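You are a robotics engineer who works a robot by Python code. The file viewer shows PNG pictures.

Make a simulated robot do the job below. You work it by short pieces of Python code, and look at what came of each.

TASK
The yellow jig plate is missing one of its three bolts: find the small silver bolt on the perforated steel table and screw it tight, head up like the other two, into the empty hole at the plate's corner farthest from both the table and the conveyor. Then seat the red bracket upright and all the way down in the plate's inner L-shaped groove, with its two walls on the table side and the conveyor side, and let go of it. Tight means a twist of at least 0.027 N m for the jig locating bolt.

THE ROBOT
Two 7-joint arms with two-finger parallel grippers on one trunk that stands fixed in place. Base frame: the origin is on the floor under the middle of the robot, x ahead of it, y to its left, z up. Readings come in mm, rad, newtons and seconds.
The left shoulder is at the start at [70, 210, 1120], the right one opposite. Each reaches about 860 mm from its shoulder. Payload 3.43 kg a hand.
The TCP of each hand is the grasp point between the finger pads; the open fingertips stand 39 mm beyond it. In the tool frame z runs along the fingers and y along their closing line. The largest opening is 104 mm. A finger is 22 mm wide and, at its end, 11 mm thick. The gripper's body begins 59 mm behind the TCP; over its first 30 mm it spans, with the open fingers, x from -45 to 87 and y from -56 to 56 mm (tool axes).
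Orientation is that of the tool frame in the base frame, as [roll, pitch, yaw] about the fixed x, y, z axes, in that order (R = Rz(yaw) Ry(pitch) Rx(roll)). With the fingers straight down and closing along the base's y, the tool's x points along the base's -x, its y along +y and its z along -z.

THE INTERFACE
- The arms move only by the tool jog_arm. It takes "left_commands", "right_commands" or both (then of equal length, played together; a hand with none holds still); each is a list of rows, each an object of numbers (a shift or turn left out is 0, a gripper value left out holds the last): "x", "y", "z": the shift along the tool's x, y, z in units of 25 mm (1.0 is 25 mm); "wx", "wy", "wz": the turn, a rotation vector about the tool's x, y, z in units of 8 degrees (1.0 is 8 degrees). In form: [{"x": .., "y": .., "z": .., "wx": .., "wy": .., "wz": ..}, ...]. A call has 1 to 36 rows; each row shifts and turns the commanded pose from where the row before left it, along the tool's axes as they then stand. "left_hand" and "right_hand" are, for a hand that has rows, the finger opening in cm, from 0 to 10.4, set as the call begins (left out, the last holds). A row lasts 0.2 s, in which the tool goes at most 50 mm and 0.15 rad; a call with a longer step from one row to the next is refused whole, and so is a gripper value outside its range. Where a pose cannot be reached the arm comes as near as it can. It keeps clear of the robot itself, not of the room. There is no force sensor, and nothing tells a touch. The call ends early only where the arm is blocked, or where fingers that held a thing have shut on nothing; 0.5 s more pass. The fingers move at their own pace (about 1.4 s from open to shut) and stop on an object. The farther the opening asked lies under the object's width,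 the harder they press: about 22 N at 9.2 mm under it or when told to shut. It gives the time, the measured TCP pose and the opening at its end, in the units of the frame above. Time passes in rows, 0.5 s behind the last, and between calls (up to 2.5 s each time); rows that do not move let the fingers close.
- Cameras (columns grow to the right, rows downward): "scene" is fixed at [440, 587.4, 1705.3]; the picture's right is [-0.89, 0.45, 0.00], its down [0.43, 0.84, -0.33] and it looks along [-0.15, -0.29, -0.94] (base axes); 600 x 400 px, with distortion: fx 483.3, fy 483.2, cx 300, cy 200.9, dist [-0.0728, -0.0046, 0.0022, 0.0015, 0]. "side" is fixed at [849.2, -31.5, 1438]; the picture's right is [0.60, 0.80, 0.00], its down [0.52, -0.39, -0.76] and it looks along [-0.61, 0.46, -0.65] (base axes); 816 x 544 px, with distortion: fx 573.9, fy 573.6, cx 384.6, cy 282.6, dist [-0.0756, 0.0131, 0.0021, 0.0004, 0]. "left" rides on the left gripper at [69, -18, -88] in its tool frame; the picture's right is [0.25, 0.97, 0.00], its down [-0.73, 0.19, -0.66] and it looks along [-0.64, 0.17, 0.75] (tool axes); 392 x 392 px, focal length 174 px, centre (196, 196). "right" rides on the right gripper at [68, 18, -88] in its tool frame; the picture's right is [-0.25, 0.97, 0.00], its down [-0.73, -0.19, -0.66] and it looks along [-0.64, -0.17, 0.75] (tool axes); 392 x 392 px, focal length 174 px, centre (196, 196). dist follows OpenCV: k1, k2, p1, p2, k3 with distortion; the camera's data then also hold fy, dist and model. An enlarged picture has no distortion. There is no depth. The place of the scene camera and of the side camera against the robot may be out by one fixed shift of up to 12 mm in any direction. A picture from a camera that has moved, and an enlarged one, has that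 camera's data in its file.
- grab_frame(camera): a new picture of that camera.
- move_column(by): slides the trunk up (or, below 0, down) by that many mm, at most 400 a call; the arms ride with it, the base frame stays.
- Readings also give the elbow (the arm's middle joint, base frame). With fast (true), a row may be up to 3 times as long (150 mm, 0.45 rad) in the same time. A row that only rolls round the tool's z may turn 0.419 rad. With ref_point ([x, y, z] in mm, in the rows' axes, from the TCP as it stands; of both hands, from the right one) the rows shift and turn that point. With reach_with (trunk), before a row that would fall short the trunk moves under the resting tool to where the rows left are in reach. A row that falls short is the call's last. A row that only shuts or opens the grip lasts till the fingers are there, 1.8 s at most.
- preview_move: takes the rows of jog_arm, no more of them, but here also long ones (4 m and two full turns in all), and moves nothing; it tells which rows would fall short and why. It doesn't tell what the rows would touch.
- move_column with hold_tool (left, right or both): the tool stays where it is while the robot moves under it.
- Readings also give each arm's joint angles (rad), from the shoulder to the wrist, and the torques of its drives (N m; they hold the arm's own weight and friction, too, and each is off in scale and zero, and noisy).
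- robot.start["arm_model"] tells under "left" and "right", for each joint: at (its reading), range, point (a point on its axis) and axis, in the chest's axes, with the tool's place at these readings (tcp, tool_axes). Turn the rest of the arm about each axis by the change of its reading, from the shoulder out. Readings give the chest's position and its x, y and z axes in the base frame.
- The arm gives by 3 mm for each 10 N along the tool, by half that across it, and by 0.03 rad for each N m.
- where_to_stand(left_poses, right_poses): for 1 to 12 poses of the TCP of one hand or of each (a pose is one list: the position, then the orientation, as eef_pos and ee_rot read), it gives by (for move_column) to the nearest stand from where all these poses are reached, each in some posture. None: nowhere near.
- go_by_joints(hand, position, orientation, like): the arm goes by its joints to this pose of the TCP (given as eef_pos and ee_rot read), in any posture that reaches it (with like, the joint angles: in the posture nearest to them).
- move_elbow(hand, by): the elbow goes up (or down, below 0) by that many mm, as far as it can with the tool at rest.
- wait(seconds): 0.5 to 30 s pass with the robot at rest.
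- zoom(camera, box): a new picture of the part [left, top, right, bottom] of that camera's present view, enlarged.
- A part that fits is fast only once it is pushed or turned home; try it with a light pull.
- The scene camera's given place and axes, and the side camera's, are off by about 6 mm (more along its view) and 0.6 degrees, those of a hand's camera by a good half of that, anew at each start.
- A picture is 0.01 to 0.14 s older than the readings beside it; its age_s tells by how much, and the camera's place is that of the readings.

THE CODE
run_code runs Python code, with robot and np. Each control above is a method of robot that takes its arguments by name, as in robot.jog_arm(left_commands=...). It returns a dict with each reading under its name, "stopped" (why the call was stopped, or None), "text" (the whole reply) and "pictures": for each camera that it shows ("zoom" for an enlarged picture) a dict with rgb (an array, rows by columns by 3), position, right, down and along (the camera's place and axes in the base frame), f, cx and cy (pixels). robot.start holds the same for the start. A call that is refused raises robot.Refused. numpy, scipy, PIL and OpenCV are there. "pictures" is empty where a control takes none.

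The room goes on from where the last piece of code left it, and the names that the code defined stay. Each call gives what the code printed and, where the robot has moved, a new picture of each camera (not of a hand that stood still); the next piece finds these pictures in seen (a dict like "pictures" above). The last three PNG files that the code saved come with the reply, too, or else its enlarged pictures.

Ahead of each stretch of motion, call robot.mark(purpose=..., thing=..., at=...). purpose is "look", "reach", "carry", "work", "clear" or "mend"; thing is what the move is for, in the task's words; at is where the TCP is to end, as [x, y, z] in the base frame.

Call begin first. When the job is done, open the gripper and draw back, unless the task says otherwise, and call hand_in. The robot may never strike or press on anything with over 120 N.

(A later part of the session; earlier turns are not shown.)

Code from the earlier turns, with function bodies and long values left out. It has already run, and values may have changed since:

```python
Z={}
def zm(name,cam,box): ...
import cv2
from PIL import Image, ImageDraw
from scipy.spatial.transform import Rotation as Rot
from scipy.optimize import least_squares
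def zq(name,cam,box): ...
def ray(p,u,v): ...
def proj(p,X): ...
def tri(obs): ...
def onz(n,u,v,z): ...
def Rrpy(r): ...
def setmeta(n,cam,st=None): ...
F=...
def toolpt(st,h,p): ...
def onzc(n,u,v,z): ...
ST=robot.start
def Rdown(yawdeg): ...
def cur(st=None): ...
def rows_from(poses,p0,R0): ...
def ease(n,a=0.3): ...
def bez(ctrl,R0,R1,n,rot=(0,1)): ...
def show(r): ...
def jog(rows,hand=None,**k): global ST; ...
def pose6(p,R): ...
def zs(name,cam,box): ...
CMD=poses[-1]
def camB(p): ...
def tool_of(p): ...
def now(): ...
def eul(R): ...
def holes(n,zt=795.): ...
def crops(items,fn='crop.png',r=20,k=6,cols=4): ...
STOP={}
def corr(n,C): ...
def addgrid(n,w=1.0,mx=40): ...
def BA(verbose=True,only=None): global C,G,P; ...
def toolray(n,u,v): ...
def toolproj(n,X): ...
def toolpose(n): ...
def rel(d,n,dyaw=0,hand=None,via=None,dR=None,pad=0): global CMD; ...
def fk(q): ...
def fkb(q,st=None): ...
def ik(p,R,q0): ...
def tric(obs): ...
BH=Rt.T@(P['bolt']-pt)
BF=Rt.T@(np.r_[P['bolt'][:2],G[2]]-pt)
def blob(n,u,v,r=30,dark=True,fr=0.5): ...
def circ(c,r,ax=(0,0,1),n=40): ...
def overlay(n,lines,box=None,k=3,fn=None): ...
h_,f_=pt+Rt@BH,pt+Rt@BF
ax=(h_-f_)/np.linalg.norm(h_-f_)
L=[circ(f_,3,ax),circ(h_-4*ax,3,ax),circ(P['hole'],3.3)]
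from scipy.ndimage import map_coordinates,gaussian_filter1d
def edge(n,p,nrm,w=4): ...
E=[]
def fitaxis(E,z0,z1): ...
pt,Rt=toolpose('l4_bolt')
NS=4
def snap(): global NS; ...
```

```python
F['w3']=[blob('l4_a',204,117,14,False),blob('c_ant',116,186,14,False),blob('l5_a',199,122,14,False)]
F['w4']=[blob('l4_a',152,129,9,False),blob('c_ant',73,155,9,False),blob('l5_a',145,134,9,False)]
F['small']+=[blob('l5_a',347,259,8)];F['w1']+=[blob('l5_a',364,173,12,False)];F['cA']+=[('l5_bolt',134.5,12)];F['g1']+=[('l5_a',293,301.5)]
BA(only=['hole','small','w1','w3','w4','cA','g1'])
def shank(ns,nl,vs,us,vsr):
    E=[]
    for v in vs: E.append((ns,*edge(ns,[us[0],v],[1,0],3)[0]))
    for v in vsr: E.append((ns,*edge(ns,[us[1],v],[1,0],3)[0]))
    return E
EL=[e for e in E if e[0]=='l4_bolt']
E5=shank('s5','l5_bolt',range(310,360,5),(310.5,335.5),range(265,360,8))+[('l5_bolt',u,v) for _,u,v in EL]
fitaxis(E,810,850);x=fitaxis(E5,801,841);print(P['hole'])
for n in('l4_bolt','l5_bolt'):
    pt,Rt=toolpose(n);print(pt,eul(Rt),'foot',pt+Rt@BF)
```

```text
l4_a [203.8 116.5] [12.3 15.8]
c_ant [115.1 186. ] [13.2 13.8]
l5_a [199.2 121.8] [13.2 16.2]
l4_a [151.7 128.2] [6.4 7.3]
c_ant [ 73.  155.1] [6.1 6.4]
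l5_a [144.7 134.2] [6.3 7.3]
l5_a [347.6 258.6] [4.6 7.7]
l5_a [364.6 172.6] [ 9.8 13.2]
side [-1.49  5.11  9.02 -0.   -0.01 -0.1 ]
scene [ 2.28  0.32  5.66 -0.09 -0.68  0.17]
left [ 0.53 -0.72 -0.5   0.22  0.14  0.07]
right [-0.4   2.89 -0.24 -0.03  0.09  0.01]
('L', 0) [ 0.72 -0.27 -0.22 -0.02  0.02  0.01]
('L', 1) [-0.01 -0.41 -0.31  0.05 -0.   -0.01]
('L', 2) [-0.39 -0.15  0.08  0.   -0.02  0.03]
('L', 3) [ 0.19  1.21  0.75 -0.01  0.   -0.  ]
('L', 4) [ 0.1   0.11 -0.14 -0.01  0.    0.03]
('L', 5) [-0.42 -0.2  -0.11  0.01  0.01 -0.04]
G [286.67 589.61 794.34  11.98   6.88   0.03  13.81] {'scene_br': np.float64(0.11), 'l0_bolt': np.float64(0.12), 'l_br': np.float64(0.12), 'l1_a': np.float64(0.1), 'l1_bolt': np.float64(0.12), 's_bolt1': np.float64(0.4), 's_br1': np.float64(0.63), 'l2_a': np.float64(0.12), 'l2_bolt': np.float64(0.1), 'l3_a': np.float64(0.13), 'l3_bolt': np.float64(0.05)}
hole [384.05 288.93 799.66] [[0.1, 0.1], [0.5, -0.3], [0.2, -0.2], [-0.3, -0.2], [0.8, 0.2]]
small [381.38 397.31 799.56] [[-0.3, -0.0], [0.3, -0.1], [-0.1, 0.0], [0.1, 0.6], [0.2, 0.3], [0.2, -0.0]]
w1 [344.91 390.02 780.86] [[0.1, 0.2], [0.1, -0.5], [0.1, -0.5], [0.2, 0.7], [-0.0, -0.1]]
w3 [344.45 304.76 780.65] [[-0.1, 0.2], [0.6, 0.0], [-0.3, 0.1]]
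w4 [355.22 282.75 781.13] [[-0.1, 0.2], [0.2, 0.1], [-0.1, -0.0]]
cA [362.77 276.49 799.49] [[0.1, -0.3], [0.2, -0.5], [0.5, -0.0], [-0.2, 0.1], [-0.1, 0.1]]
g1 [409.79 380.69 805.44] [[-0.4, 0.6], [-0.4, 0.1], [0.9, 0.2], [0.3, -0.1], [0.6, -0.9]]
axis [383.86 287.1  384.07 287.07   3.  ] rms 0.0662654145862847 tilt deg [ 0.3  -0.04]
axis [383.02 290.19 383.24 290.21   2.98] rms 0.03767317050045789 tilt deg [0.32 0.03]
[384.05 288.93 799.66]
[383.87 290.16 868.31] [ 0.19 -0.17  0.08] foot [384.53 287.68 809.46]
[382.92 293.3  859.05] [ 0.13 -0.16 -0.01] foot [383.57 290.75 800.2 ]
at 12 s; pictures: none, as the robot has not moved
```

```python
rel([0.9,-1.3,0],2)
snap()
def locate(k,feats=('small','w1','w3','w4'),pics=None):
    # left camera pose at stop k from known blobs
    n=f'l{k}_a';key=('L',k);C[key]=np.zeros(6);obs=[]
    import io,contextlib
    for f_ in feats:
        u,v=proj(corr(n,C),P[f_]);r={'small':8,'w4':9}.get(f_,13)
        if r<u<391-r and r<v<391-r:
            try:
                with contextlib.redirect_stdout(io.StringIO()): obs.append((f_,blob(n,u,v,r,f_ in('small','hole'))))
            except Exception as e: pass
    def f(x):
        C[key]=x;p=corr(n,C);return np.r_[np.concatenate([(proj(p,P[a])-o[1:])/0.3 for a,o in obs]),x[:3]/1.5,x[3:]/0.05]
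    s=least_squares(f,np.zeros(6),loss='soft_l1');C[key]=s.x
    pt,Rt=toolpose(n);print(len(obs),'res',np.round(s.fun[:-6]*.3,1),'tool',pt,eul(Rt),'head',pt+Rt@BH,'foot',pt+Rt@BF);return pt,Rt
pt,Rt=toolpose('l5_bolt');BF=Rt.T@(np.array([383.02,290.19,800.2])-pt);BH=Rt.T@(np.array([383.25,290.21,844.25])-pt)
locate(5);locate(6)
```

```text
stopped None t 12.5 pos [384.  290.7 859.5] tilt/yaw [ 0.21 -0.23  0.09] open 12.5 
 q [-0.843, 2.4, 0.503, 2.306, -0.859, 0.063, 2.875] 
 tau [13.53, 5.93, 6.05, -1.22, -0.1, 0.06, -0.07] chest [4.3, 2.6, 1120.3]
CMD [384.56 291.82 858.  ] [-0.  0. -0.]
stop 6
4 res [ 0.2 -0.1 -0.  -0.1 -0.2  0.2  0.   0. ] tool [382.89 293.22 859.13] [ 0.14 -0.17 -0.02] head [383.23 290.14 844.32] foot [383.   290.13 800.27]
4 res [ 0.4 -0.2 -0.1  0.1  0.  -0.1 -0.1  0.3] tool [383.28 292.76 859.  ] [ 0.21 -0.11 -0.03] head [383.6  289.7  844.19] foot [383.33 289.74 800.14]
at 13 s; pictures: scene, side, 069_zoom.png, 070_zoom.png, 071_zoom.png
```

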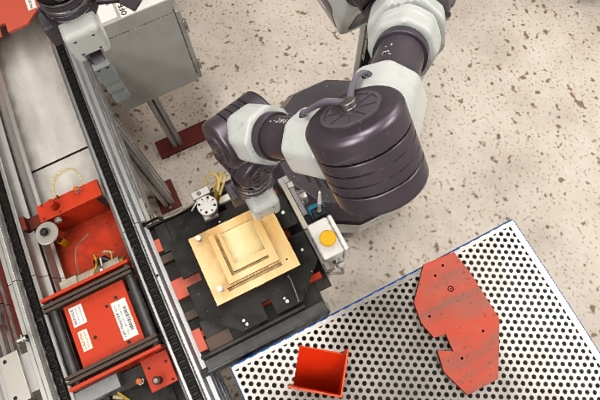

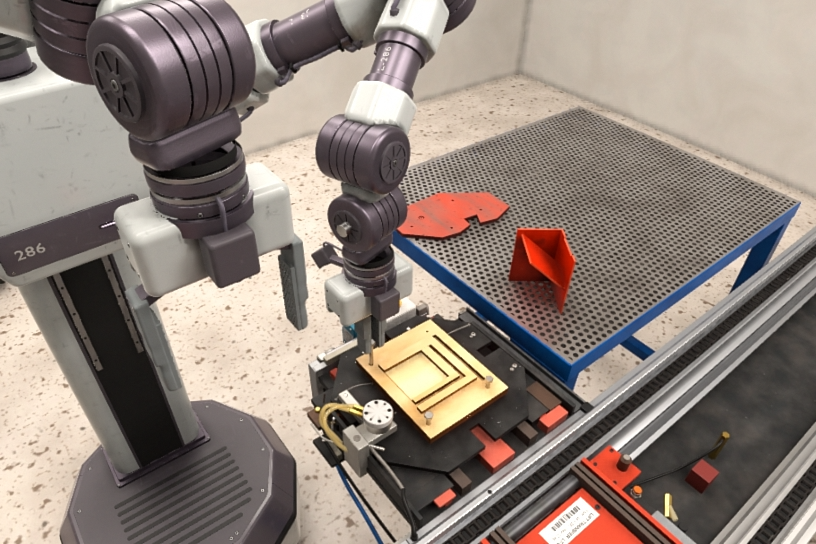

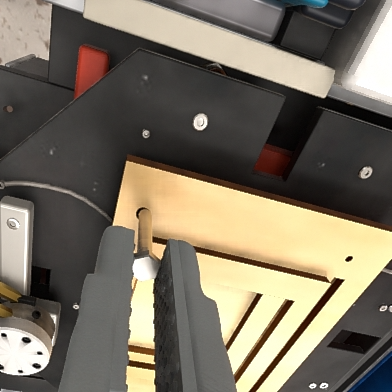

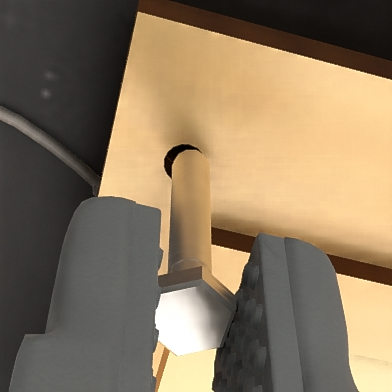

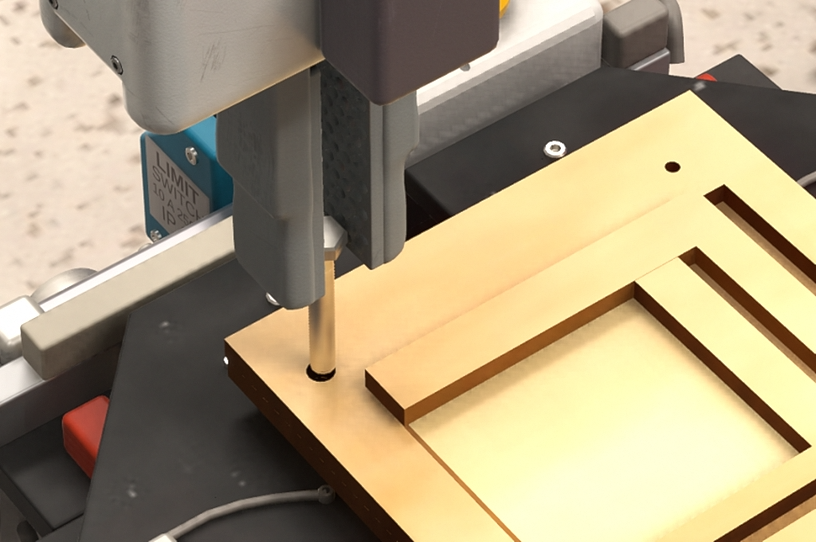

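```python
def steps(ds,hand=None):
    global CMD
    p0,R0=CMD;poses=[];p,R=p0,R0
    for d in ds:
        p=p+np.array(d[:3],float)
        if len(d)>3: R=Rot.from_euler('z',d[3],degrees=True).as_matrix()@R
        poses.append((p,R))
    st=jog(rows_from(poses,p0,R0),hand=hand);CMD=poses[-1];print('CMD',CMD[0],eul(CMD[1]));return st
robot.mark(purpose='carry',thing='small silver bolt',at=[385,290,855])
steps([[0.65,-0.85,0],[0,0,-0.5],[0,0,-1.5],[-0.1,0.15,-2]])
snap();locate(NS)
```

```text
stopped None t 13.6 pos [385.9 289.2 855.8] tilt/yaw [ 0.09 -0.11  0.09] open 12.5 
 q [-0.855, 2.403, 0.503, 2.3, -0.853, 0.056, 2.875] 
 tau [14.2, 4.75, 5.43, -1.07, -0.04, 0.02, -0.14] chest [4.4, 2.7, 1120.3]
CMD [385.11 291.12 854.  ] [-0.  0. -0.]
stop 7
4 res [ 0.1 -0.  -0.1  0.  -0.2 -0.   0.1  0. ] tool [384.29 291.65 855.56] [ 0.14 -0.03 -0.01] head [384.59 288.57 840.75] foot [384.25 288.56 796.71]
at 14 s; pictures: scene, left, side, 074_zoom.png, 075_zoom.png, 076_zoom.png
```

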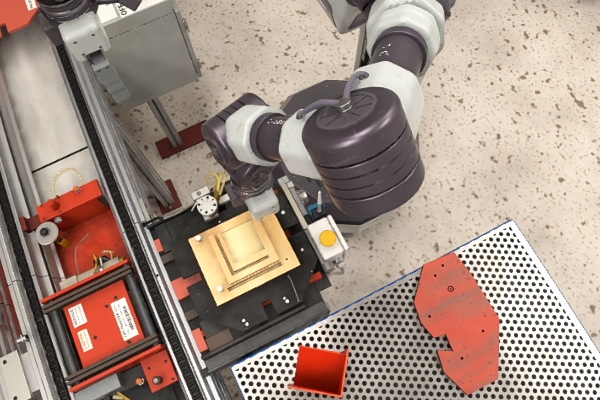

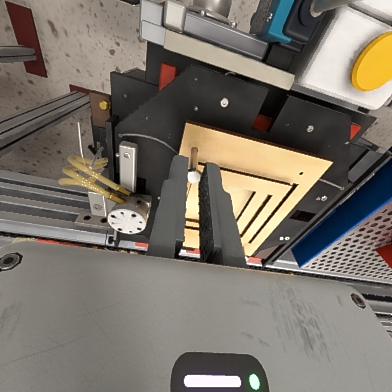

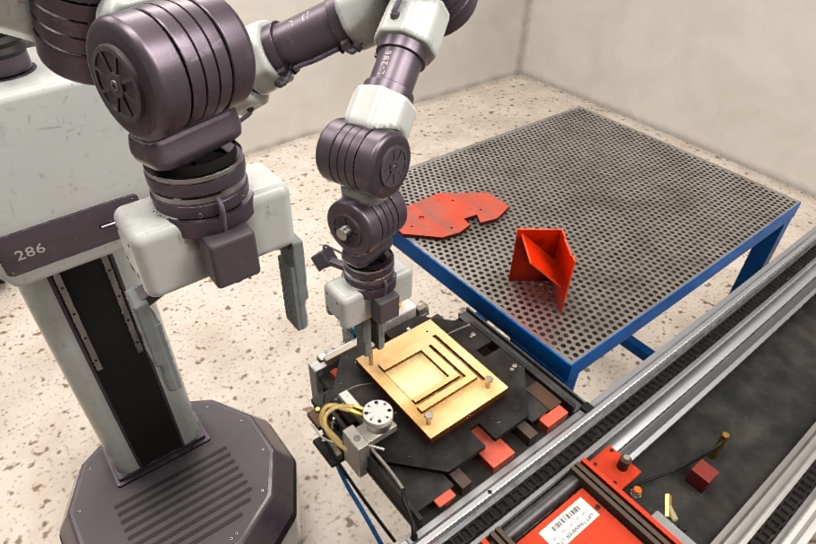

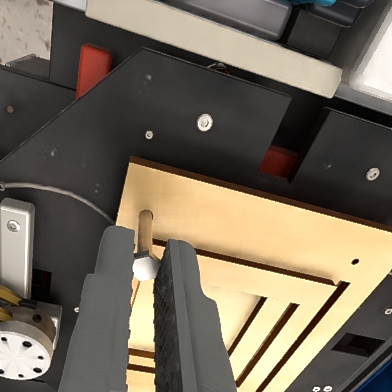

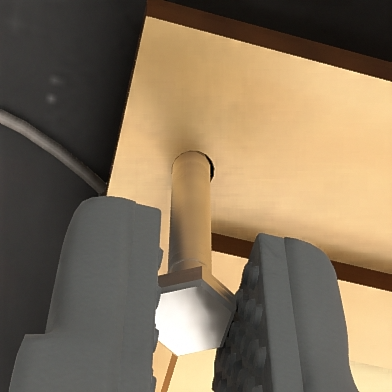

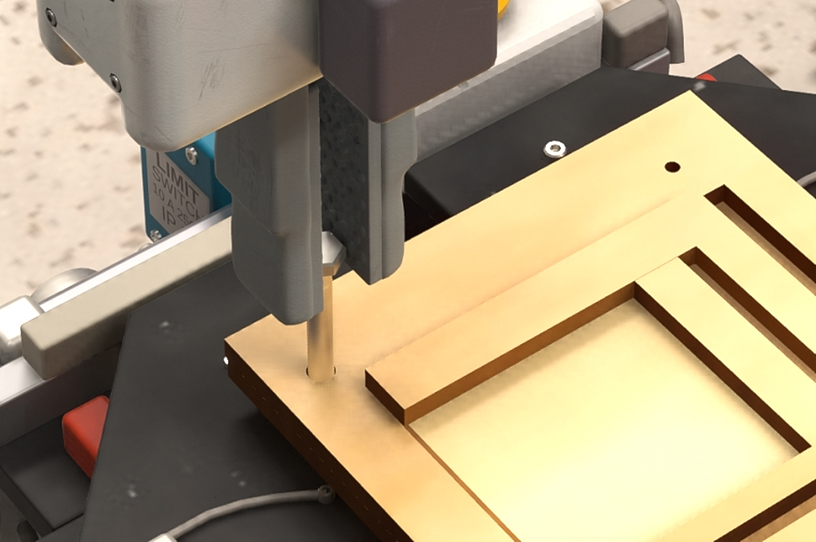

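```python
def headshift(k,ref='l7_bolt'):
    def gm(n):
        g=cv2.GaussianBlur(cv2.cvtColor(Z[n]['rgb'],cv2.COLOR_RGB2GRAY).astype(np.float32),(0,0),1);return g
    T=gm(ref)[275:365,163:218];I=gm(f'l{k}_bolt')[245:392,148:233];m=cv2.matchTemplate(I,T,cv2.TM_CCOEFF_NORMED);j,i=np.unravel_index(m.argmax(),m.shape);return i-15,j-30,round(float(m.max()),2)
robot.mark(purpose='carry',thing='small silver bolt',at=[385,290,838])
for i,d in enumerate([[-0.4,0.3,-5],[0,0,-5],[0,0,-5],[0,0,-4]]):
    rel(d,2);snap();pt,Rt=locate(NS);hs=headshift(NS);lag=pt[2]-CMD[0][2];print('lag',lag,'head shift',hs)
    if lag>2.3 or abs(hs[1])>2: break
```

```text
stopped None t 14.3 pos [383.6 290.6 849.6] tilt/yaw [ 0.21 -0.11  0.09] open 12.5 
 q [-0.873, 2.403, 0.499, 2.297, -0.846, 0.04, 2.871] 
 tau [14.17, 5.14, 5.64, -1.13, -0.08, -0.04, -0.13] chest [4.4, 2.7, 1120.3]
CMD [384.71 291.42 849.  ] [-0.  0. -0.]
stop 8
4 res [-0.  -0.1  0.   0.  -0.  -0.1 -0.   0.1] tool [384.2  292.02 850.03] [ 0.24 -0.04  0.02] head [384.51 288.96 835.22] foot [384.18 289.03 791.17]
lag 1.0304555079376314 head shift (np.int64(0), np.int64(0), 0.99)
stopped None t 15.0 pos [384.2 291.8 844.7] tilt/yaw [ 0.09 -0.11  0.09] open 12.5 
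 q [-0.888, 2.405, 0.497, 2.29, -0.841, 0.028, 2.866] 
 tau [14.66, 4.77, 5.51, -0.85, -0.08, 0.01, -0.14] chest [4.5, 2.6, 1120.3]
CMD [384.71 291.42 844.  ] [-0.  0. -0.]
stop 9
3 res [ 0.2 -0.1 -0.3  0.1  0.1  0. ] tool [384.52 292.45 844.97] [ 0.17 -0.08 -0.02] head [384.83 289.37 830.16] foot [384.54 289.39 786.11]
lag 0.9653185755435061 head shift (np.int64(0), np.int64(0), 0.96)
stopped None t 15.7 pos [384.8 290.1 840.6] tilt/yaw [ 0.09 -0.11  0.09] open 12.5 
 q [-0.904, 2.409, 0.499, 2.286, -0.834, 0.017, 2.868] 
 tau [14.41, 5.39, 5.57, -1.29, -0.09, 0.08, -0.09] chest [4.5, 2.6, 1120.3]
CMD [384.71 291.42 839.  ] [-0.  0. -0.]
stop 10
3 res [ 0.1 -0.1 -0.2 -0.1  0.   0.2] tool [384.73 291.25 840.65] [ 0.19 -0.04  0.05] head [385.03 288.17 825.84] foot [384.71 288.2  781.79]
lag 1.6453713251667068 head shift (np.int64(0), np.int64(-1), 0.92)
stopped None t 16.4 pos [384.5 289.3 838.4] tilt/yaw [ 0.32 -0.23 -0.03] open 12.5 
 q [-0.915, 2.412, 0.497, 2.286, -0.833, 0.005, 2.868] 
 tau [11.99, 5.21, 5.61, -0.59, 0.63, 0.24, -0.14] chest [3.9, 1.9, 1118.1]
CMD [384.71 291.42 835.  ] [-0.  0. -0.]
stop 11
3 res [ 0.  -0.   0.2  0.1 -0.2 -0.1] tool [383.82 291.57 837.82] [ 0.41 -0.21  0.05] head [384.16 288.56 823.  ] foot [383.97 288.75 778.95]
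lag 2.8157644663206156 head shift (np.int64(0), np.int64(-1), 0.9)
at 16 s; pictures: scene, left, side, 091_zoom.png, 092_zoom.png, 093_zoom.png
```

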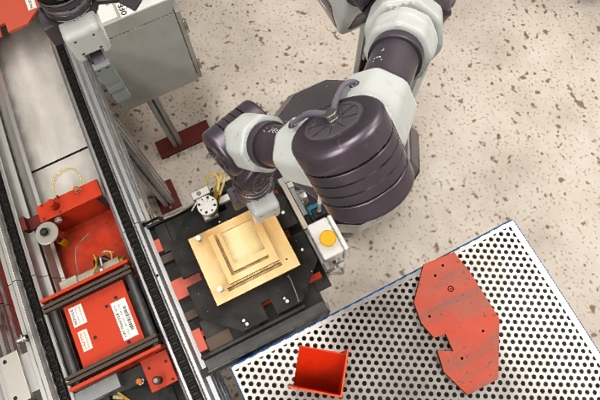

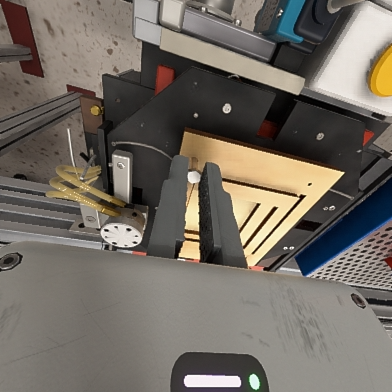

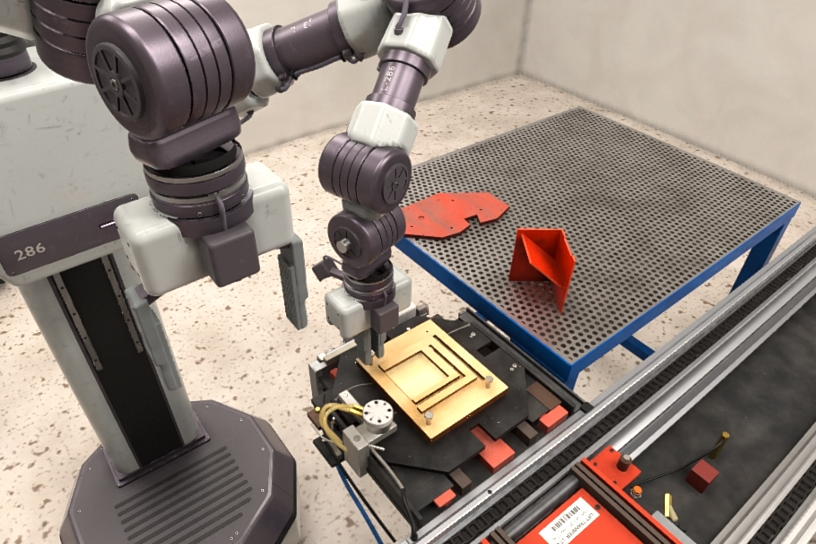

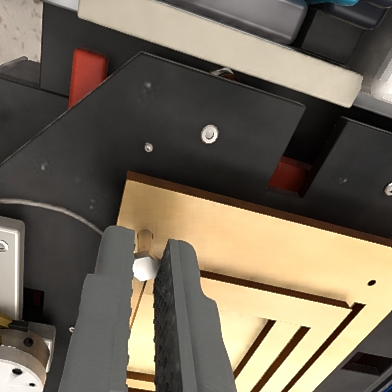

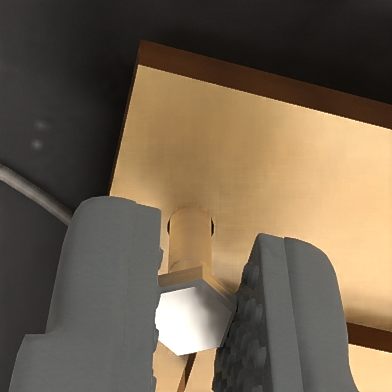

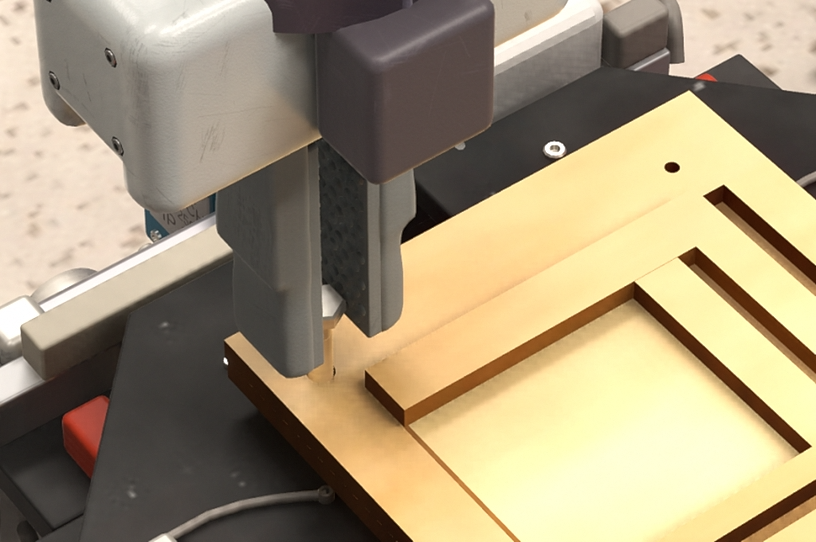

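```python
def turn(deg,dz=0,hand=None,n=None,dxy=(0,0)):
    n=n or max(2,int(np.ceil(abs(deg)/20.5)));s=np.diff(np.r_[0,ease(n,0.15)])
    while abs(deg)*s.max()>23.9: n+=1;s=np.diff(np.r_[0,ease(n,0.15)])
    return steps([[dxy[0]*a,dxy[1]*a,dz*a,-deg*a] for a in s],hand=hand)
robot.mark(purpose='work',thing='small silver bolt',at=[384.5,290,837])
try:
    turn(120,0)
except robot.Refused as e: print('refused',e)
snap()
```

```text
stopped None t 18.1 pos [384.6 289.4 838.1] tilt/yaw [  -0.09    0.23 -119.9 ] open 12.5 
 q [-0.895, 2.433, 0.457, 2.285, -0.792, 0.012, 0.773] 
 tau [13.77, 5.01, 5.15, -1.26, -0.04, -0.16, -0.1] chest [4.2, 1.7, 1117.6]
CMD [384.71 291.42 835.  ] [   0.    0. -120.]
stop 12
at 18 s; pictures: scene, left, side, 096_zoom.png, 097_zoom.png, 098_zoom.png
```

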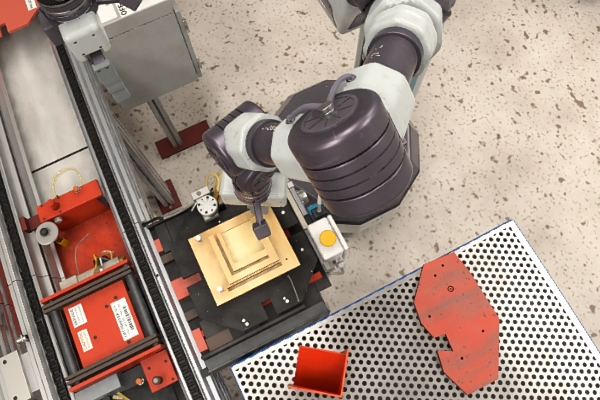

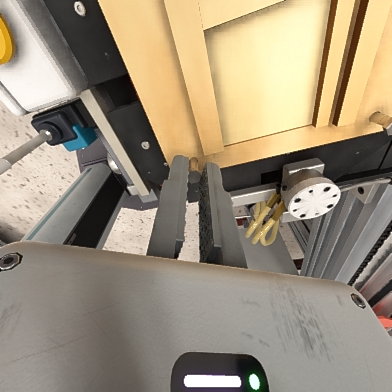

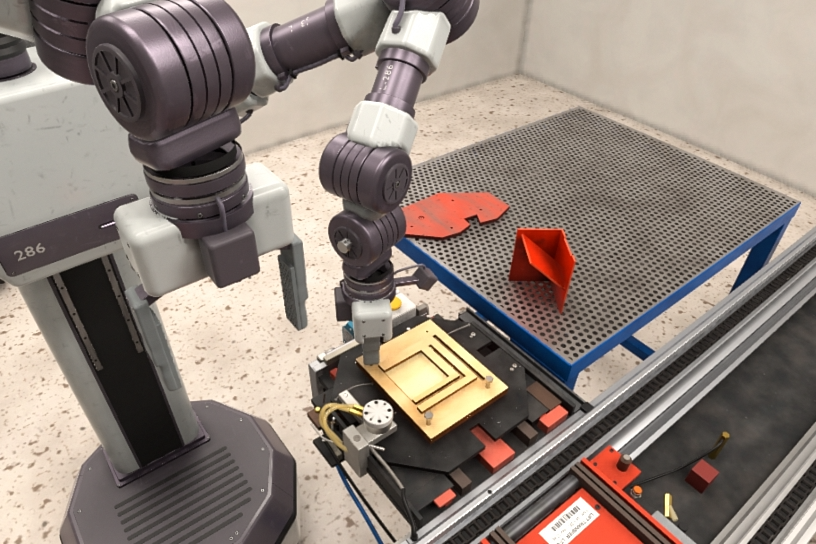

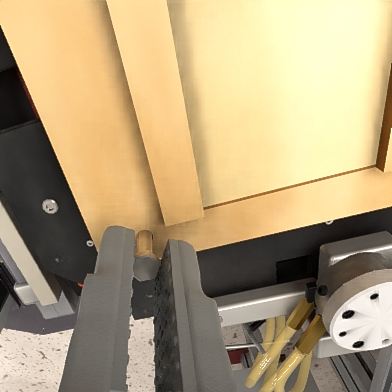

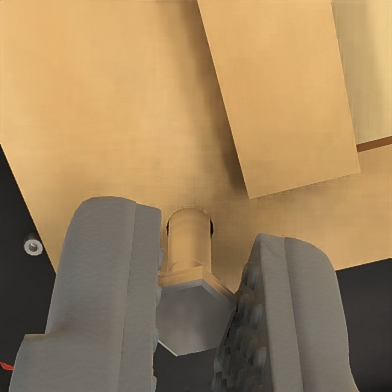

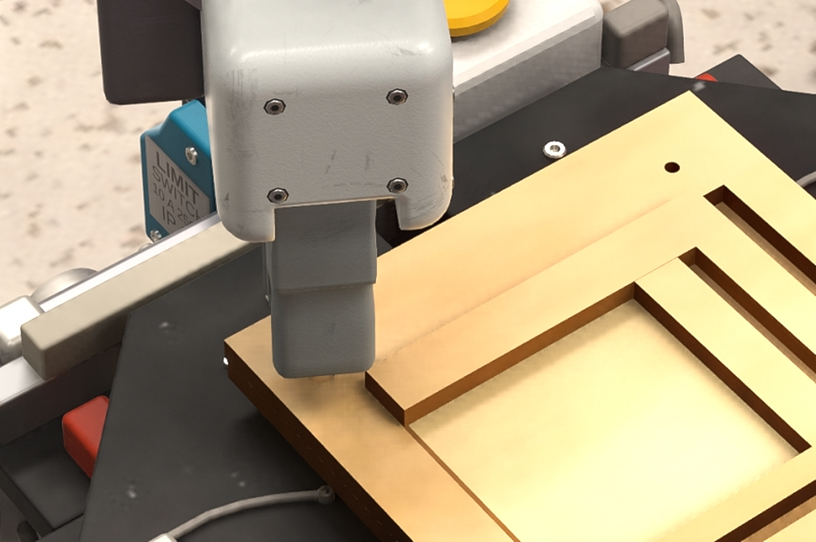

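```python
turn(200,-0.8)
snap()
locate(12);locate(13)
```

```text
stopped None t 20.4 pos [384.9 290.7 838.5] tilt/yaw [ 0.09  0.11 39.8 ] open 12.5 
 q [-0.904, 2.424, 0.464, 2.278, -0.798, 0.014, -2.731] 
 tau [13.81, 4.98, 5.56, -1.47, 0.13, -0.31, -0.12] chest [3.6, 1.5, 1120.6]
CMD [384.71 291.42 834.2 ] [ 0.  0. 40.]
stop 13
2 res [ 0.5 -0.  -2.7 -0. ] tool [384.55 285.13 831.06] [   0.01    0.31 -119.89] head [381.74 286.5  816.26] foot [381.94 287.07 772.22]
4 res [ 0.5 -0.2  0.4 -0.1 -0.1  0.1 -0.4  0.1] tool [382.15 291.01 836.7 ] [ 0.07  0.22 39.9 ] head [384.32 288.77 821.9 ] foot [383.95 288.38 777.85]
at 20 s; pictures: scene, left, side, 101_zoom.png, 102_zoom.png, 103_zoom.png
```

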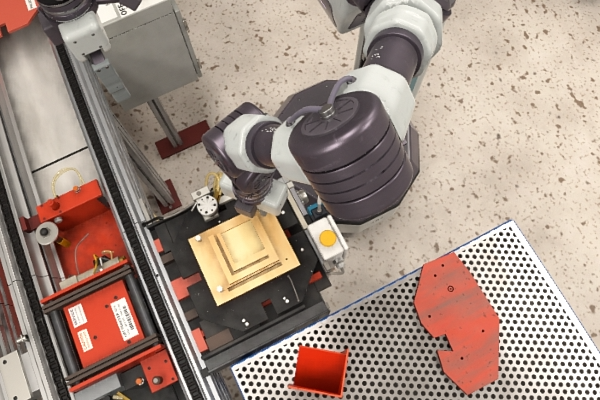

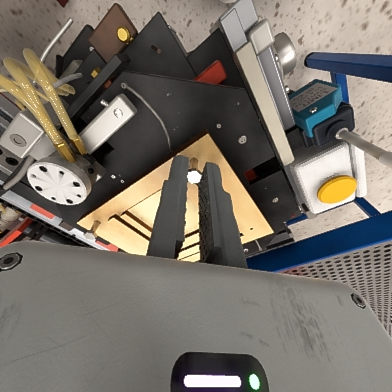

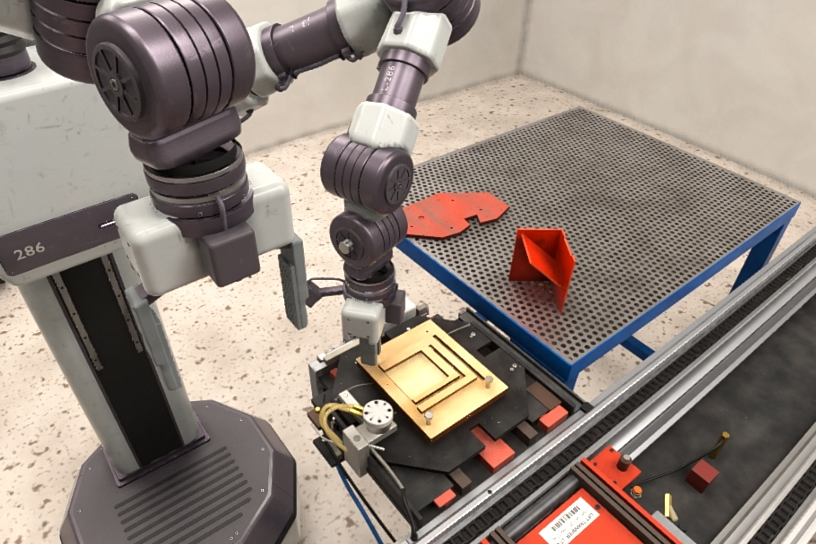

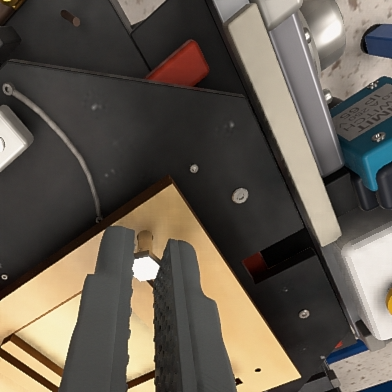

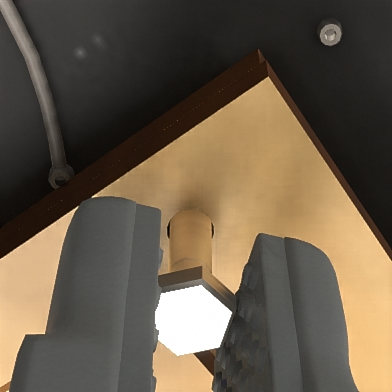

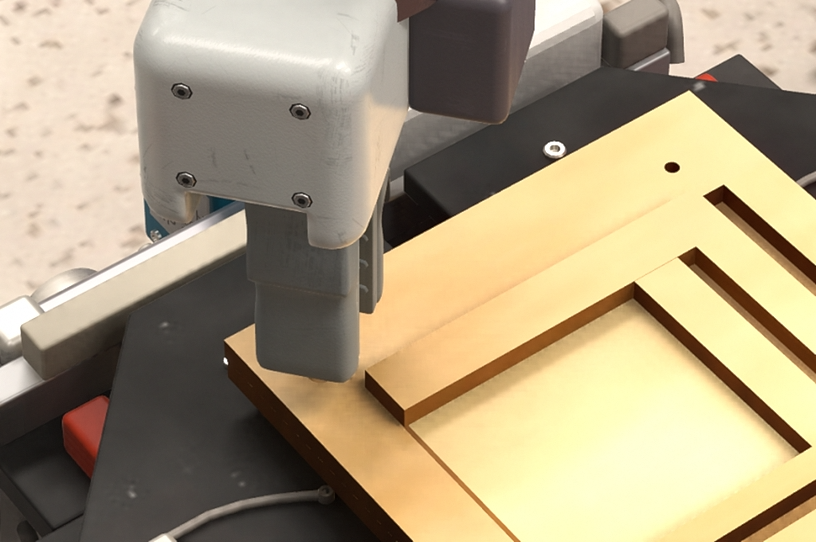

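```python
robot.mark(purpose='work',thing='small silver bolt',at=[384.5,290,837])
jog([{'x':0}],hand=2.0)
assert ST['left_opening']>17
turn(-300,1.2)
snap();locate(NS)
```

```text
stopped None t 21.2 pos [384.6 290.2 837.8] tilt/yaw [ 0.09  0.06 40.08] open 19.9 
 q [-0.906, 2.428, 0.464, 2.279, -0.798, 0.009, -2.721] 
 tau [14.35, 4.69, 5.17, -0.78, -0.09, -0.01, -0.02] chest [4.1, 1.5, 1120.6]
stopped None t 24.6 pos [384.7 290.8 837.4] tilt/yaw [  0.09  -0.06 -19.63] open 19.9 
 q [-0.934, 2.381, 0.541, 2.283, -0.873, 0.01, 2.517] 
 tau [14.24, 5.14, 5.75, -0.71, -0.1, 0.14, -0.11] chest [3.3, 2.2, 1119.1]
CMD [384.71 291.42 835.4 ] [  0.   0. -20.]
stop 14
2 res [-0.3 -0.6  0.3  0.7] tool [385.25 292.08 836.09] [  0.05   0.07 -19.74] head [384.46 289.06 821.28] foot [384.05 289.13 777.24]
at 25 s; pictures: scene, left, side, 107_zoom.png, 108_zoom.png, 109_zoom.png
```

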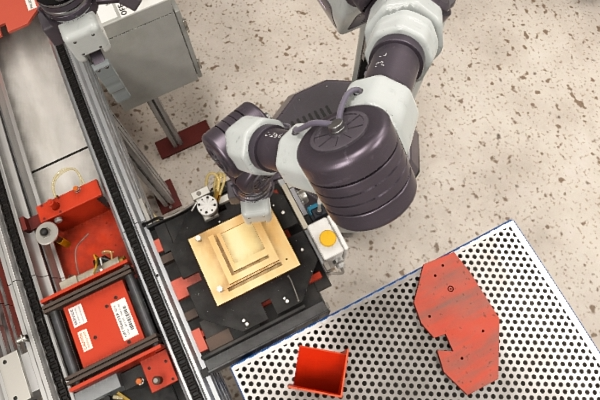

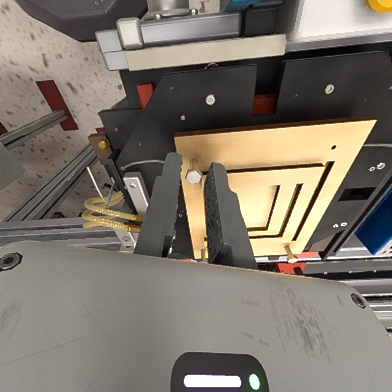

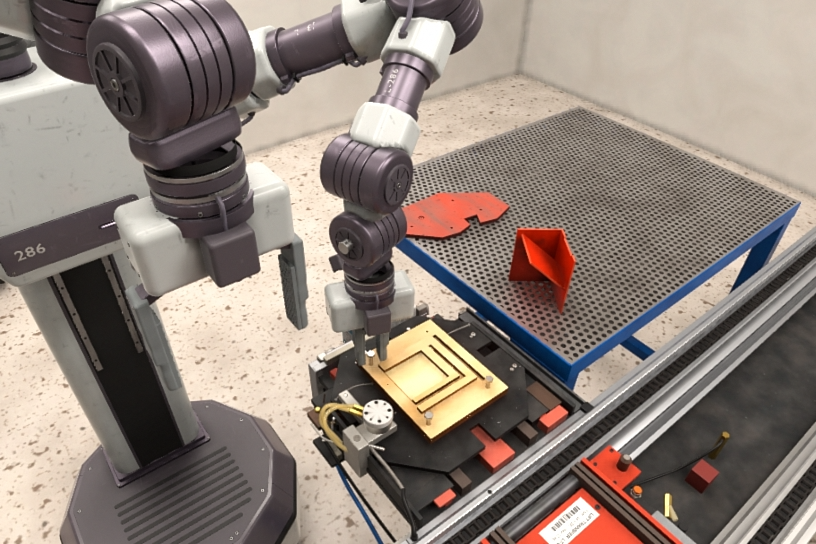

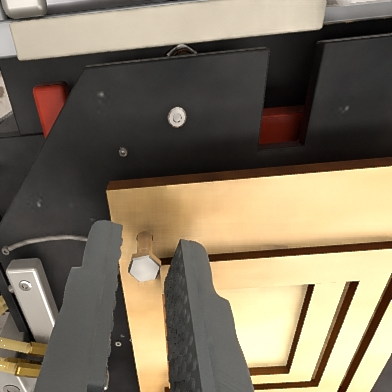

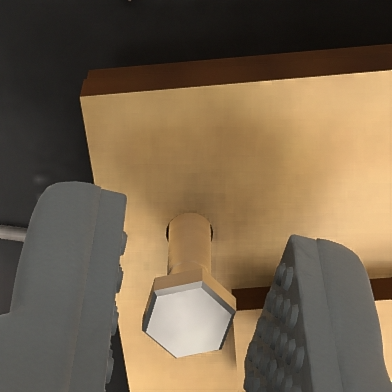

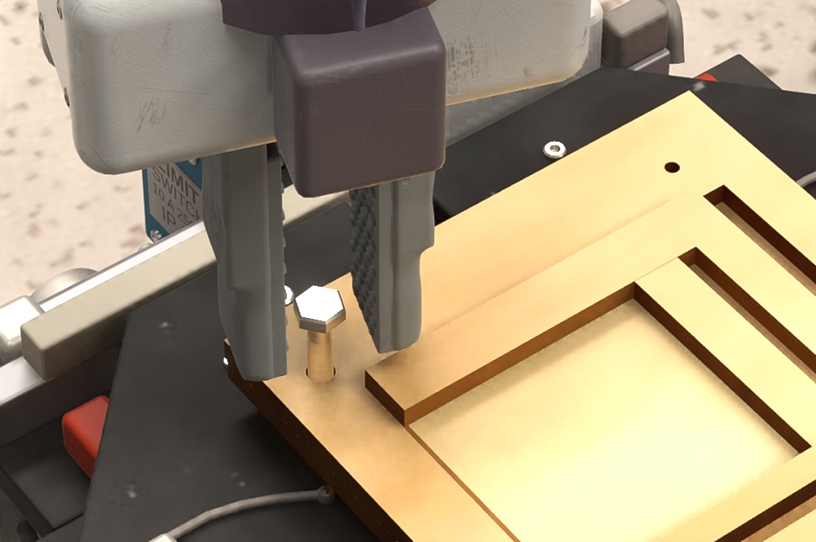

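```python
def headfit(n,xy,z0,a0,free_xy=False,show_=None):
    # fit hex top face (chamfer inner edge and outline) by edge strength: height and angle
    p=corr(n,C);im=cv2.GaussianBlur(Z[n]['rgb'].astype(np.float32),(0,0),0.7)
    gx=cv2.Sobel(im,-1,1,0);gy=cv2.Sobel(im,-1,0,1);g=np.sqrt(np.sqrt((gx**2+gy**2).sum(2)))
    def lines(x):
        a=np.radians(x[1]+60*np.arange(7));c=np.array(xy)+x[2:4];U=np.c_[np.cos(a),np.sin(a)];L=[]
        hexa=lambda r,z:np.c_[c+r*U,np.full(7,z)]
        T,M,B=hexa(5.72,x[0]),hexa(6.35,x[0]-0.6),hexa(6.35,x[0]-4)
        for i in range(6):
            nrm=U[i]+U[i+1];L.append(T[i:i+2])
            if nrm@(p['position'][:2]-c)>0: L+=[M[i:i+2],B[i:i+2]]
        return L
    t=np.linspace(.1,.9,9)[:,None]
    def sc(x):
        uv=proj(p,np.concatenate([l[0]+t*(l[1]-l[0]) for l in lines(x)]));return -map_coordinates(g,[uv[:,1],uv[:,0]],order=1).mean()
    from scipy.optimize import minimize
    side=np.array([-(p['position'][1]-xy[1]),p['position'][0]-xy[0]]);side/=np.linalg.norm(side)
    f=lambda y:sc(np.r_[y[0],y[1]*10,side*y[2]])
    best=min(([z,a/10,s] for z in z0+np.arange(-1.5,1.6,.25) for a in a0+np.arange(-30,30,4) for s in(-.3,0,.3)),key=f)
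    s=minimize(f,best,method='Nelder-Mead',options={'initial_simplex':np.r_[[best],best+0.15*np.eye(3)]});y=s.x
    if show_:
        u,v=proj(p,np.r_[xy,y[0]]).astype(int);overlay(n,lines(np.r_[y[0],y[1]*10,side*y[2]]),(u-50,v-50,u+50,v+50),5,show_)
    print(n,'z %.2f angle %.1f side %.2f score %.1f'%(y[0],y[1]*10%60,y[2],-s.fun));return y[0],y[1]*10%60
headfit('s14',P['hole'][:2],821.8,40,show_='o1.png');headfit('s2',P['b1'][:2],818.2,0);headfit('s2',P['b2'][:2],818.2,0);print(P['b1'],P['b2'],P['cC'],P['cD'],P['hole'])
jog([{'x':0}],hand=0)
turn(300,-1.2)
snap();locate(NS)
```

```text
s14 z 822.74 angle 39.7 side -0.24 score 19.6
s2 z 818.92 angle 59.5 side -0.23 score 14.4
s2 z 819.30 angle 58.3 side -0.07 score 15.0
[516.46 394.96 818.33] [514.28 288.3  818.22] [534.32 418.28 799.53] [533.93 275.89 799.61] [384.05 288.93 799.66]
stopped None t 25.3 pos [385.2 290.6 837.3] tilt/yaw [ -0.09   0.06 -20.09] open 12.2 
 q [-0.942, 2.37, 0.56, 2.279, -0.888, 0.012, 2.505] 
 tau [14.37, 5.03, 5.94, -0.95, -0.21, 0.03, -0.15] chest [3.3, 2.2, 1118.9]
stopped None t 28.7 pos [384.  290.6 836.1] tilt/yaw [ 0.03 -0.11 40.03] open 12.2 
 q [-0.904, 2.433, 0.459, 2.281, -0.791, 0.009, -2.721] 
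 tau [15.44, 5.23, 7.04, -1.29, 1.06, -0.34, -0.09] chest [3.6, 2.4, 1119.5]
CMD [384.71 291.42 834.2 ] [ 0.  0. 40.]
stop 15
4 res [ 0.7 -0.1  0.7 -0.1 -0.2  0.  -0.4  0.1] tool [382.19 290.81 835.68] [ 0.09 -0.1  40.22] head [384.43 288.64 820.87] foot [384.25 288.43 776.82]
at 29 s; pictures: scene, left, side, o1.png
```

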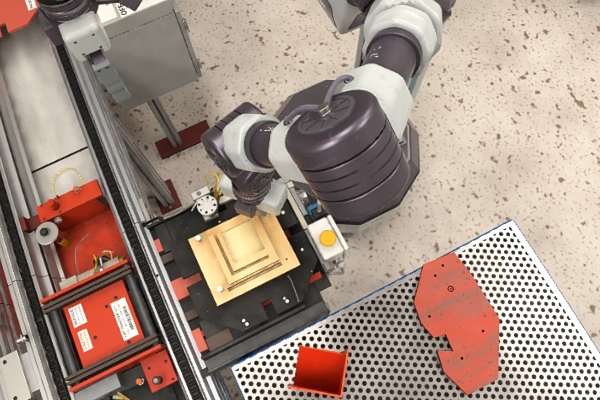

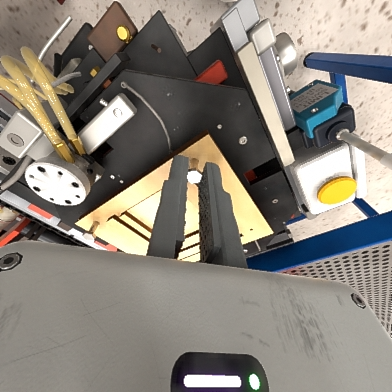

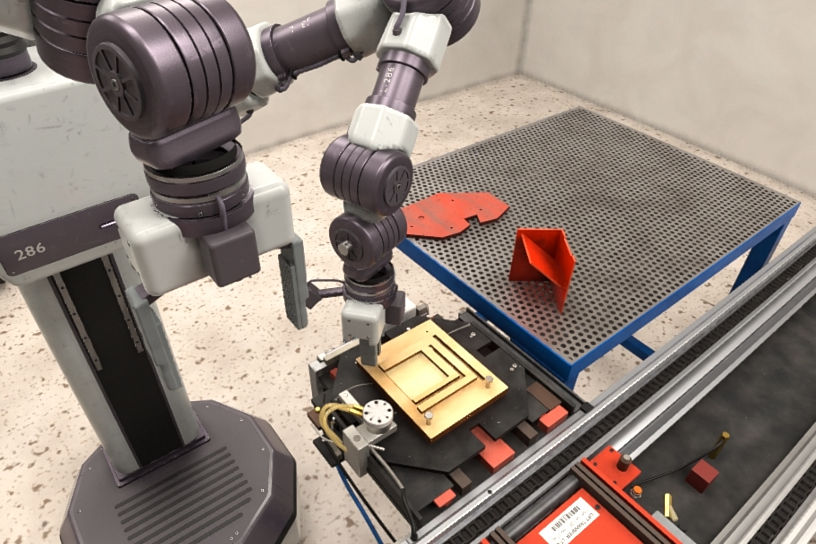

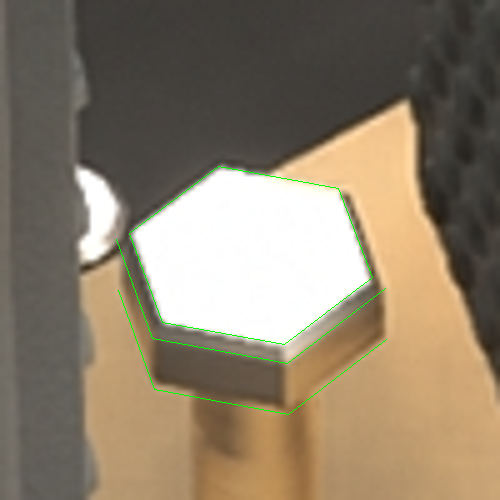

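```python
def strip(names,box,k=3,fn='strip.png'):
    ims=[Image.fromarray(Z[n]['rgb']).crop(box) for n in names];w,h=ims[0].size;W=Image.new('RGB',(w*k*len(ims),h*k))
    for i,m in enumerate(ims): W.paste(m.resize((w*k,h*k),Image.BICUBIC),(i*w*k,0))
    W.save(fn)
def rewind(dz,z0):
    jog([{'x':0}],hand=2.0);assert ST['left_opening']>17
    turn(-300,dz);snap();locate(NS);return headfit(f's{NS}',P['hole'][:2],z0,40,show_='o1.png')
rewind(0.6,821.8)
strip(['l13_bolt','l15_bolt','l16_bolt'],(130,190,260,380))
```

```text
stopped None t 29.4 pos [386.2 289.  837.4] tilt/yaw [ 0.03  0.   39.97] open 19.8 
 q [-0.906, 2.435, 0.461, 2.278, -0.789, 0.01, -2.721] 
 tau [14.64, 4.29, 5.13, -0.69, -0.14, -0.04, -0.06] chest [4.0, 2.0, 1119.5]
stopped None t 32.8 pos [383.6 289.7 835.3] tilt/yaw [  0.03  -0.17 -19.86] open 19.8 
 q [-0.949, 2.368, 0.56, 2.281, -0.888, 0.003, 2.508] 
 tau [14.16, 5.44, 5.76, -1.12, -0.04, 0.12, -0.11] chest [3.9, 2.0, 1119.1]
CMD [384.71 291.42 834.8 ] [  0.   0. -20.]
stop 16
2 res [-0.2 -0.1  0.2  0. ] tool [384.78 292.03 834.91] [ -0.05  -0.14 -19.99] head [384.01 288.97 820.12] foot [383.72 288.91 776.07]
s16 z 821.89 angle 39.5 side -0.24 score 19.5
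at 33 s; pictures: scene, left, side, o1.png, strip.png
```

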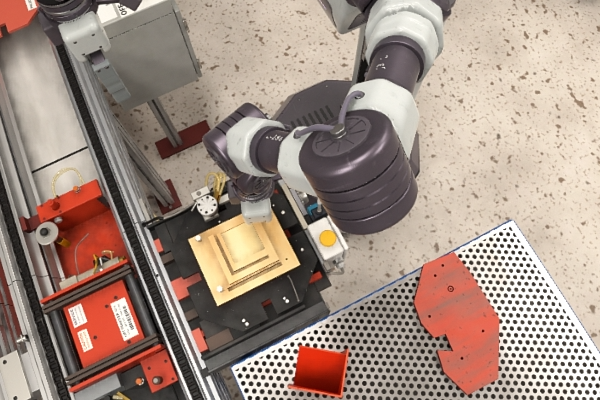

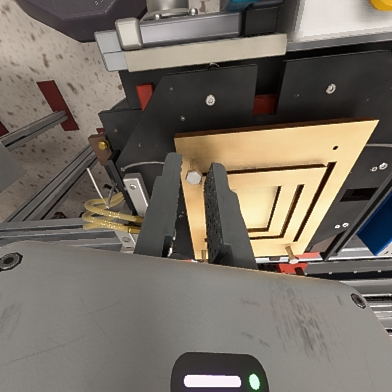

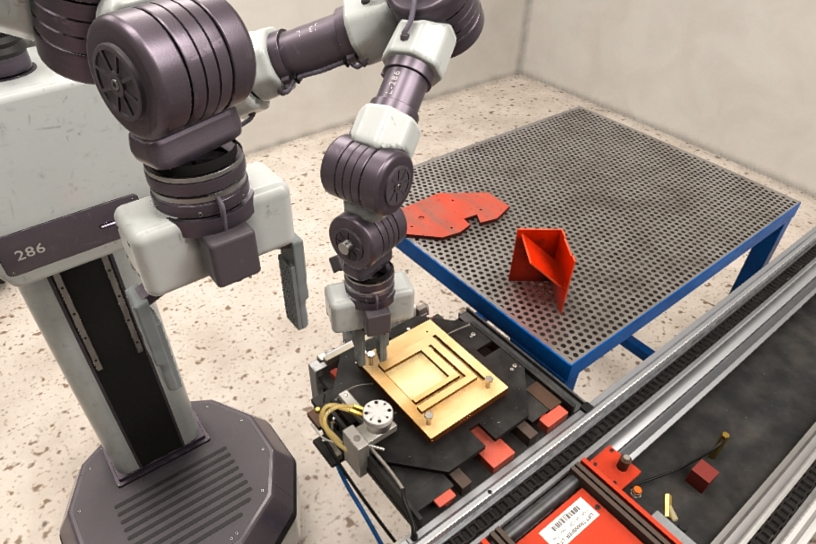

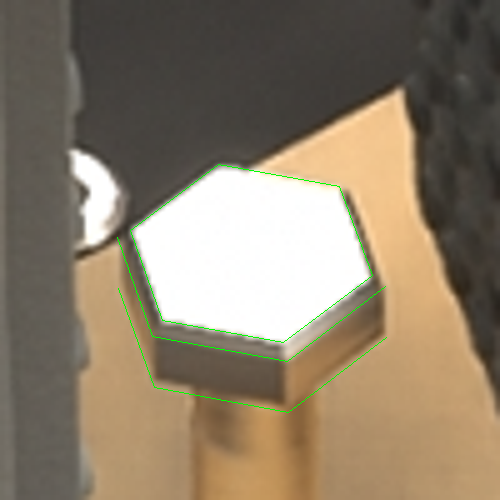

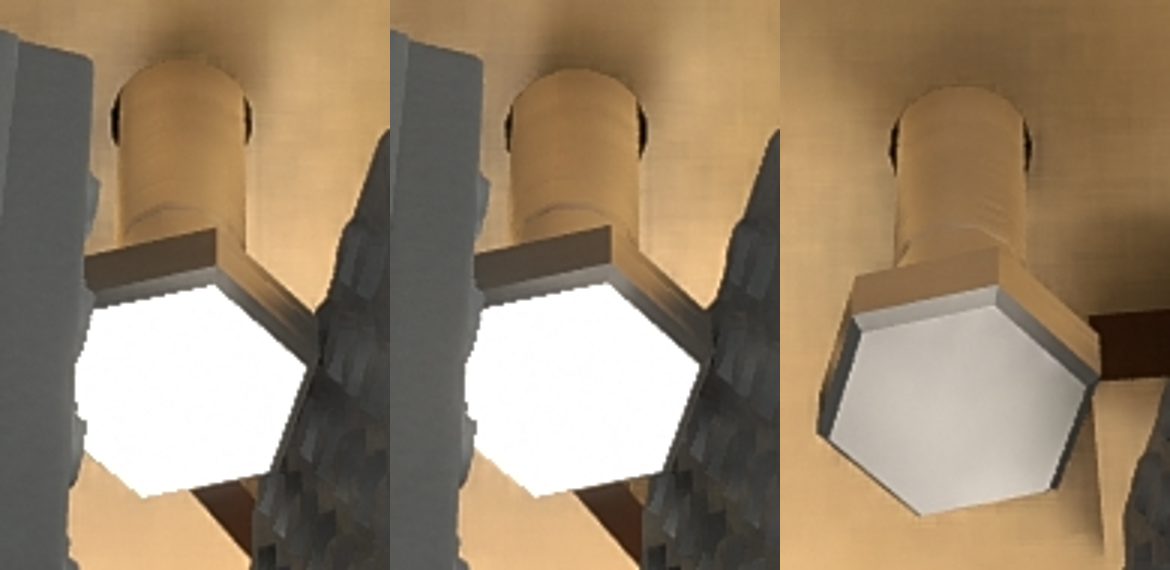

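```python
for uv in[(631.5,211.5),(277,429.5)]:
    b=onzc('s2',*uv,799.6);print(b);headfit('s2',b[:2],818.8,0)
b=onzc('s4',320.3,370.3,799.6);print(b);HXY=b[:2];headfit('s16',HXY,821.8,40)
jog([{'x':0}],hand=0)
turn(300,-1.3)
snap();locate(NS)
strip(['l15_bolt',f'l{NS}_bolt'],(130,190,260,380))
```

```text
[516.8  394.83 799.6 ]
s2 z 819.26 angle 59.5 side -0.42 score 14.4
[514.32 288.42 799.6 ]
s2 z 819.22 angle 58.3 side -0.19 score 15.0
[383.83 288.85 799.6 ]
s16 z 821.73 angle 39.5 side -0.05 score 19.5
stopped None t 33.5 pos [383.2 290.  835. ] tilt/yaw [  0.03  -0.17 -19.86] open 12.4 
 q [-0.949, 2.367, 0.559, 2.281, -0.887, 0.003, 2.506] 
 tau [14.46, 4.84, 6.0, -0.65, -0.24, 0.0, -0.12] chest [4.0, 2.0, 1119.1]
stopped None t 36.9 pos [383.5 291.2 835.7] tilt/yaw [-0.09  0.29 40.08] open 12.4 
 q [-0.906, 2.429, 0.459, 2.279, -0.789, 0.012, -2.724] 
 tau [15.79, 5.22, 7.27, -2.16, 0.3, -0.48, -0.13] chest [3.7, 2.0, 1117.8]
CMD [384.71 291.42 833.5 ] [ 0.  0. 40.]
stop 17
4 res [ 1.2 -0.   0.4 -0.3 -0.1  0.1 -0.4  0.1] tool [381.8  290.79 833.2 ] [ 0.06  0.31 40.07] head [383.96 288.55 818.39] foot [383.55 288.11 774.35]
at 37 s; pictures: scene, left, side, strip.png
```

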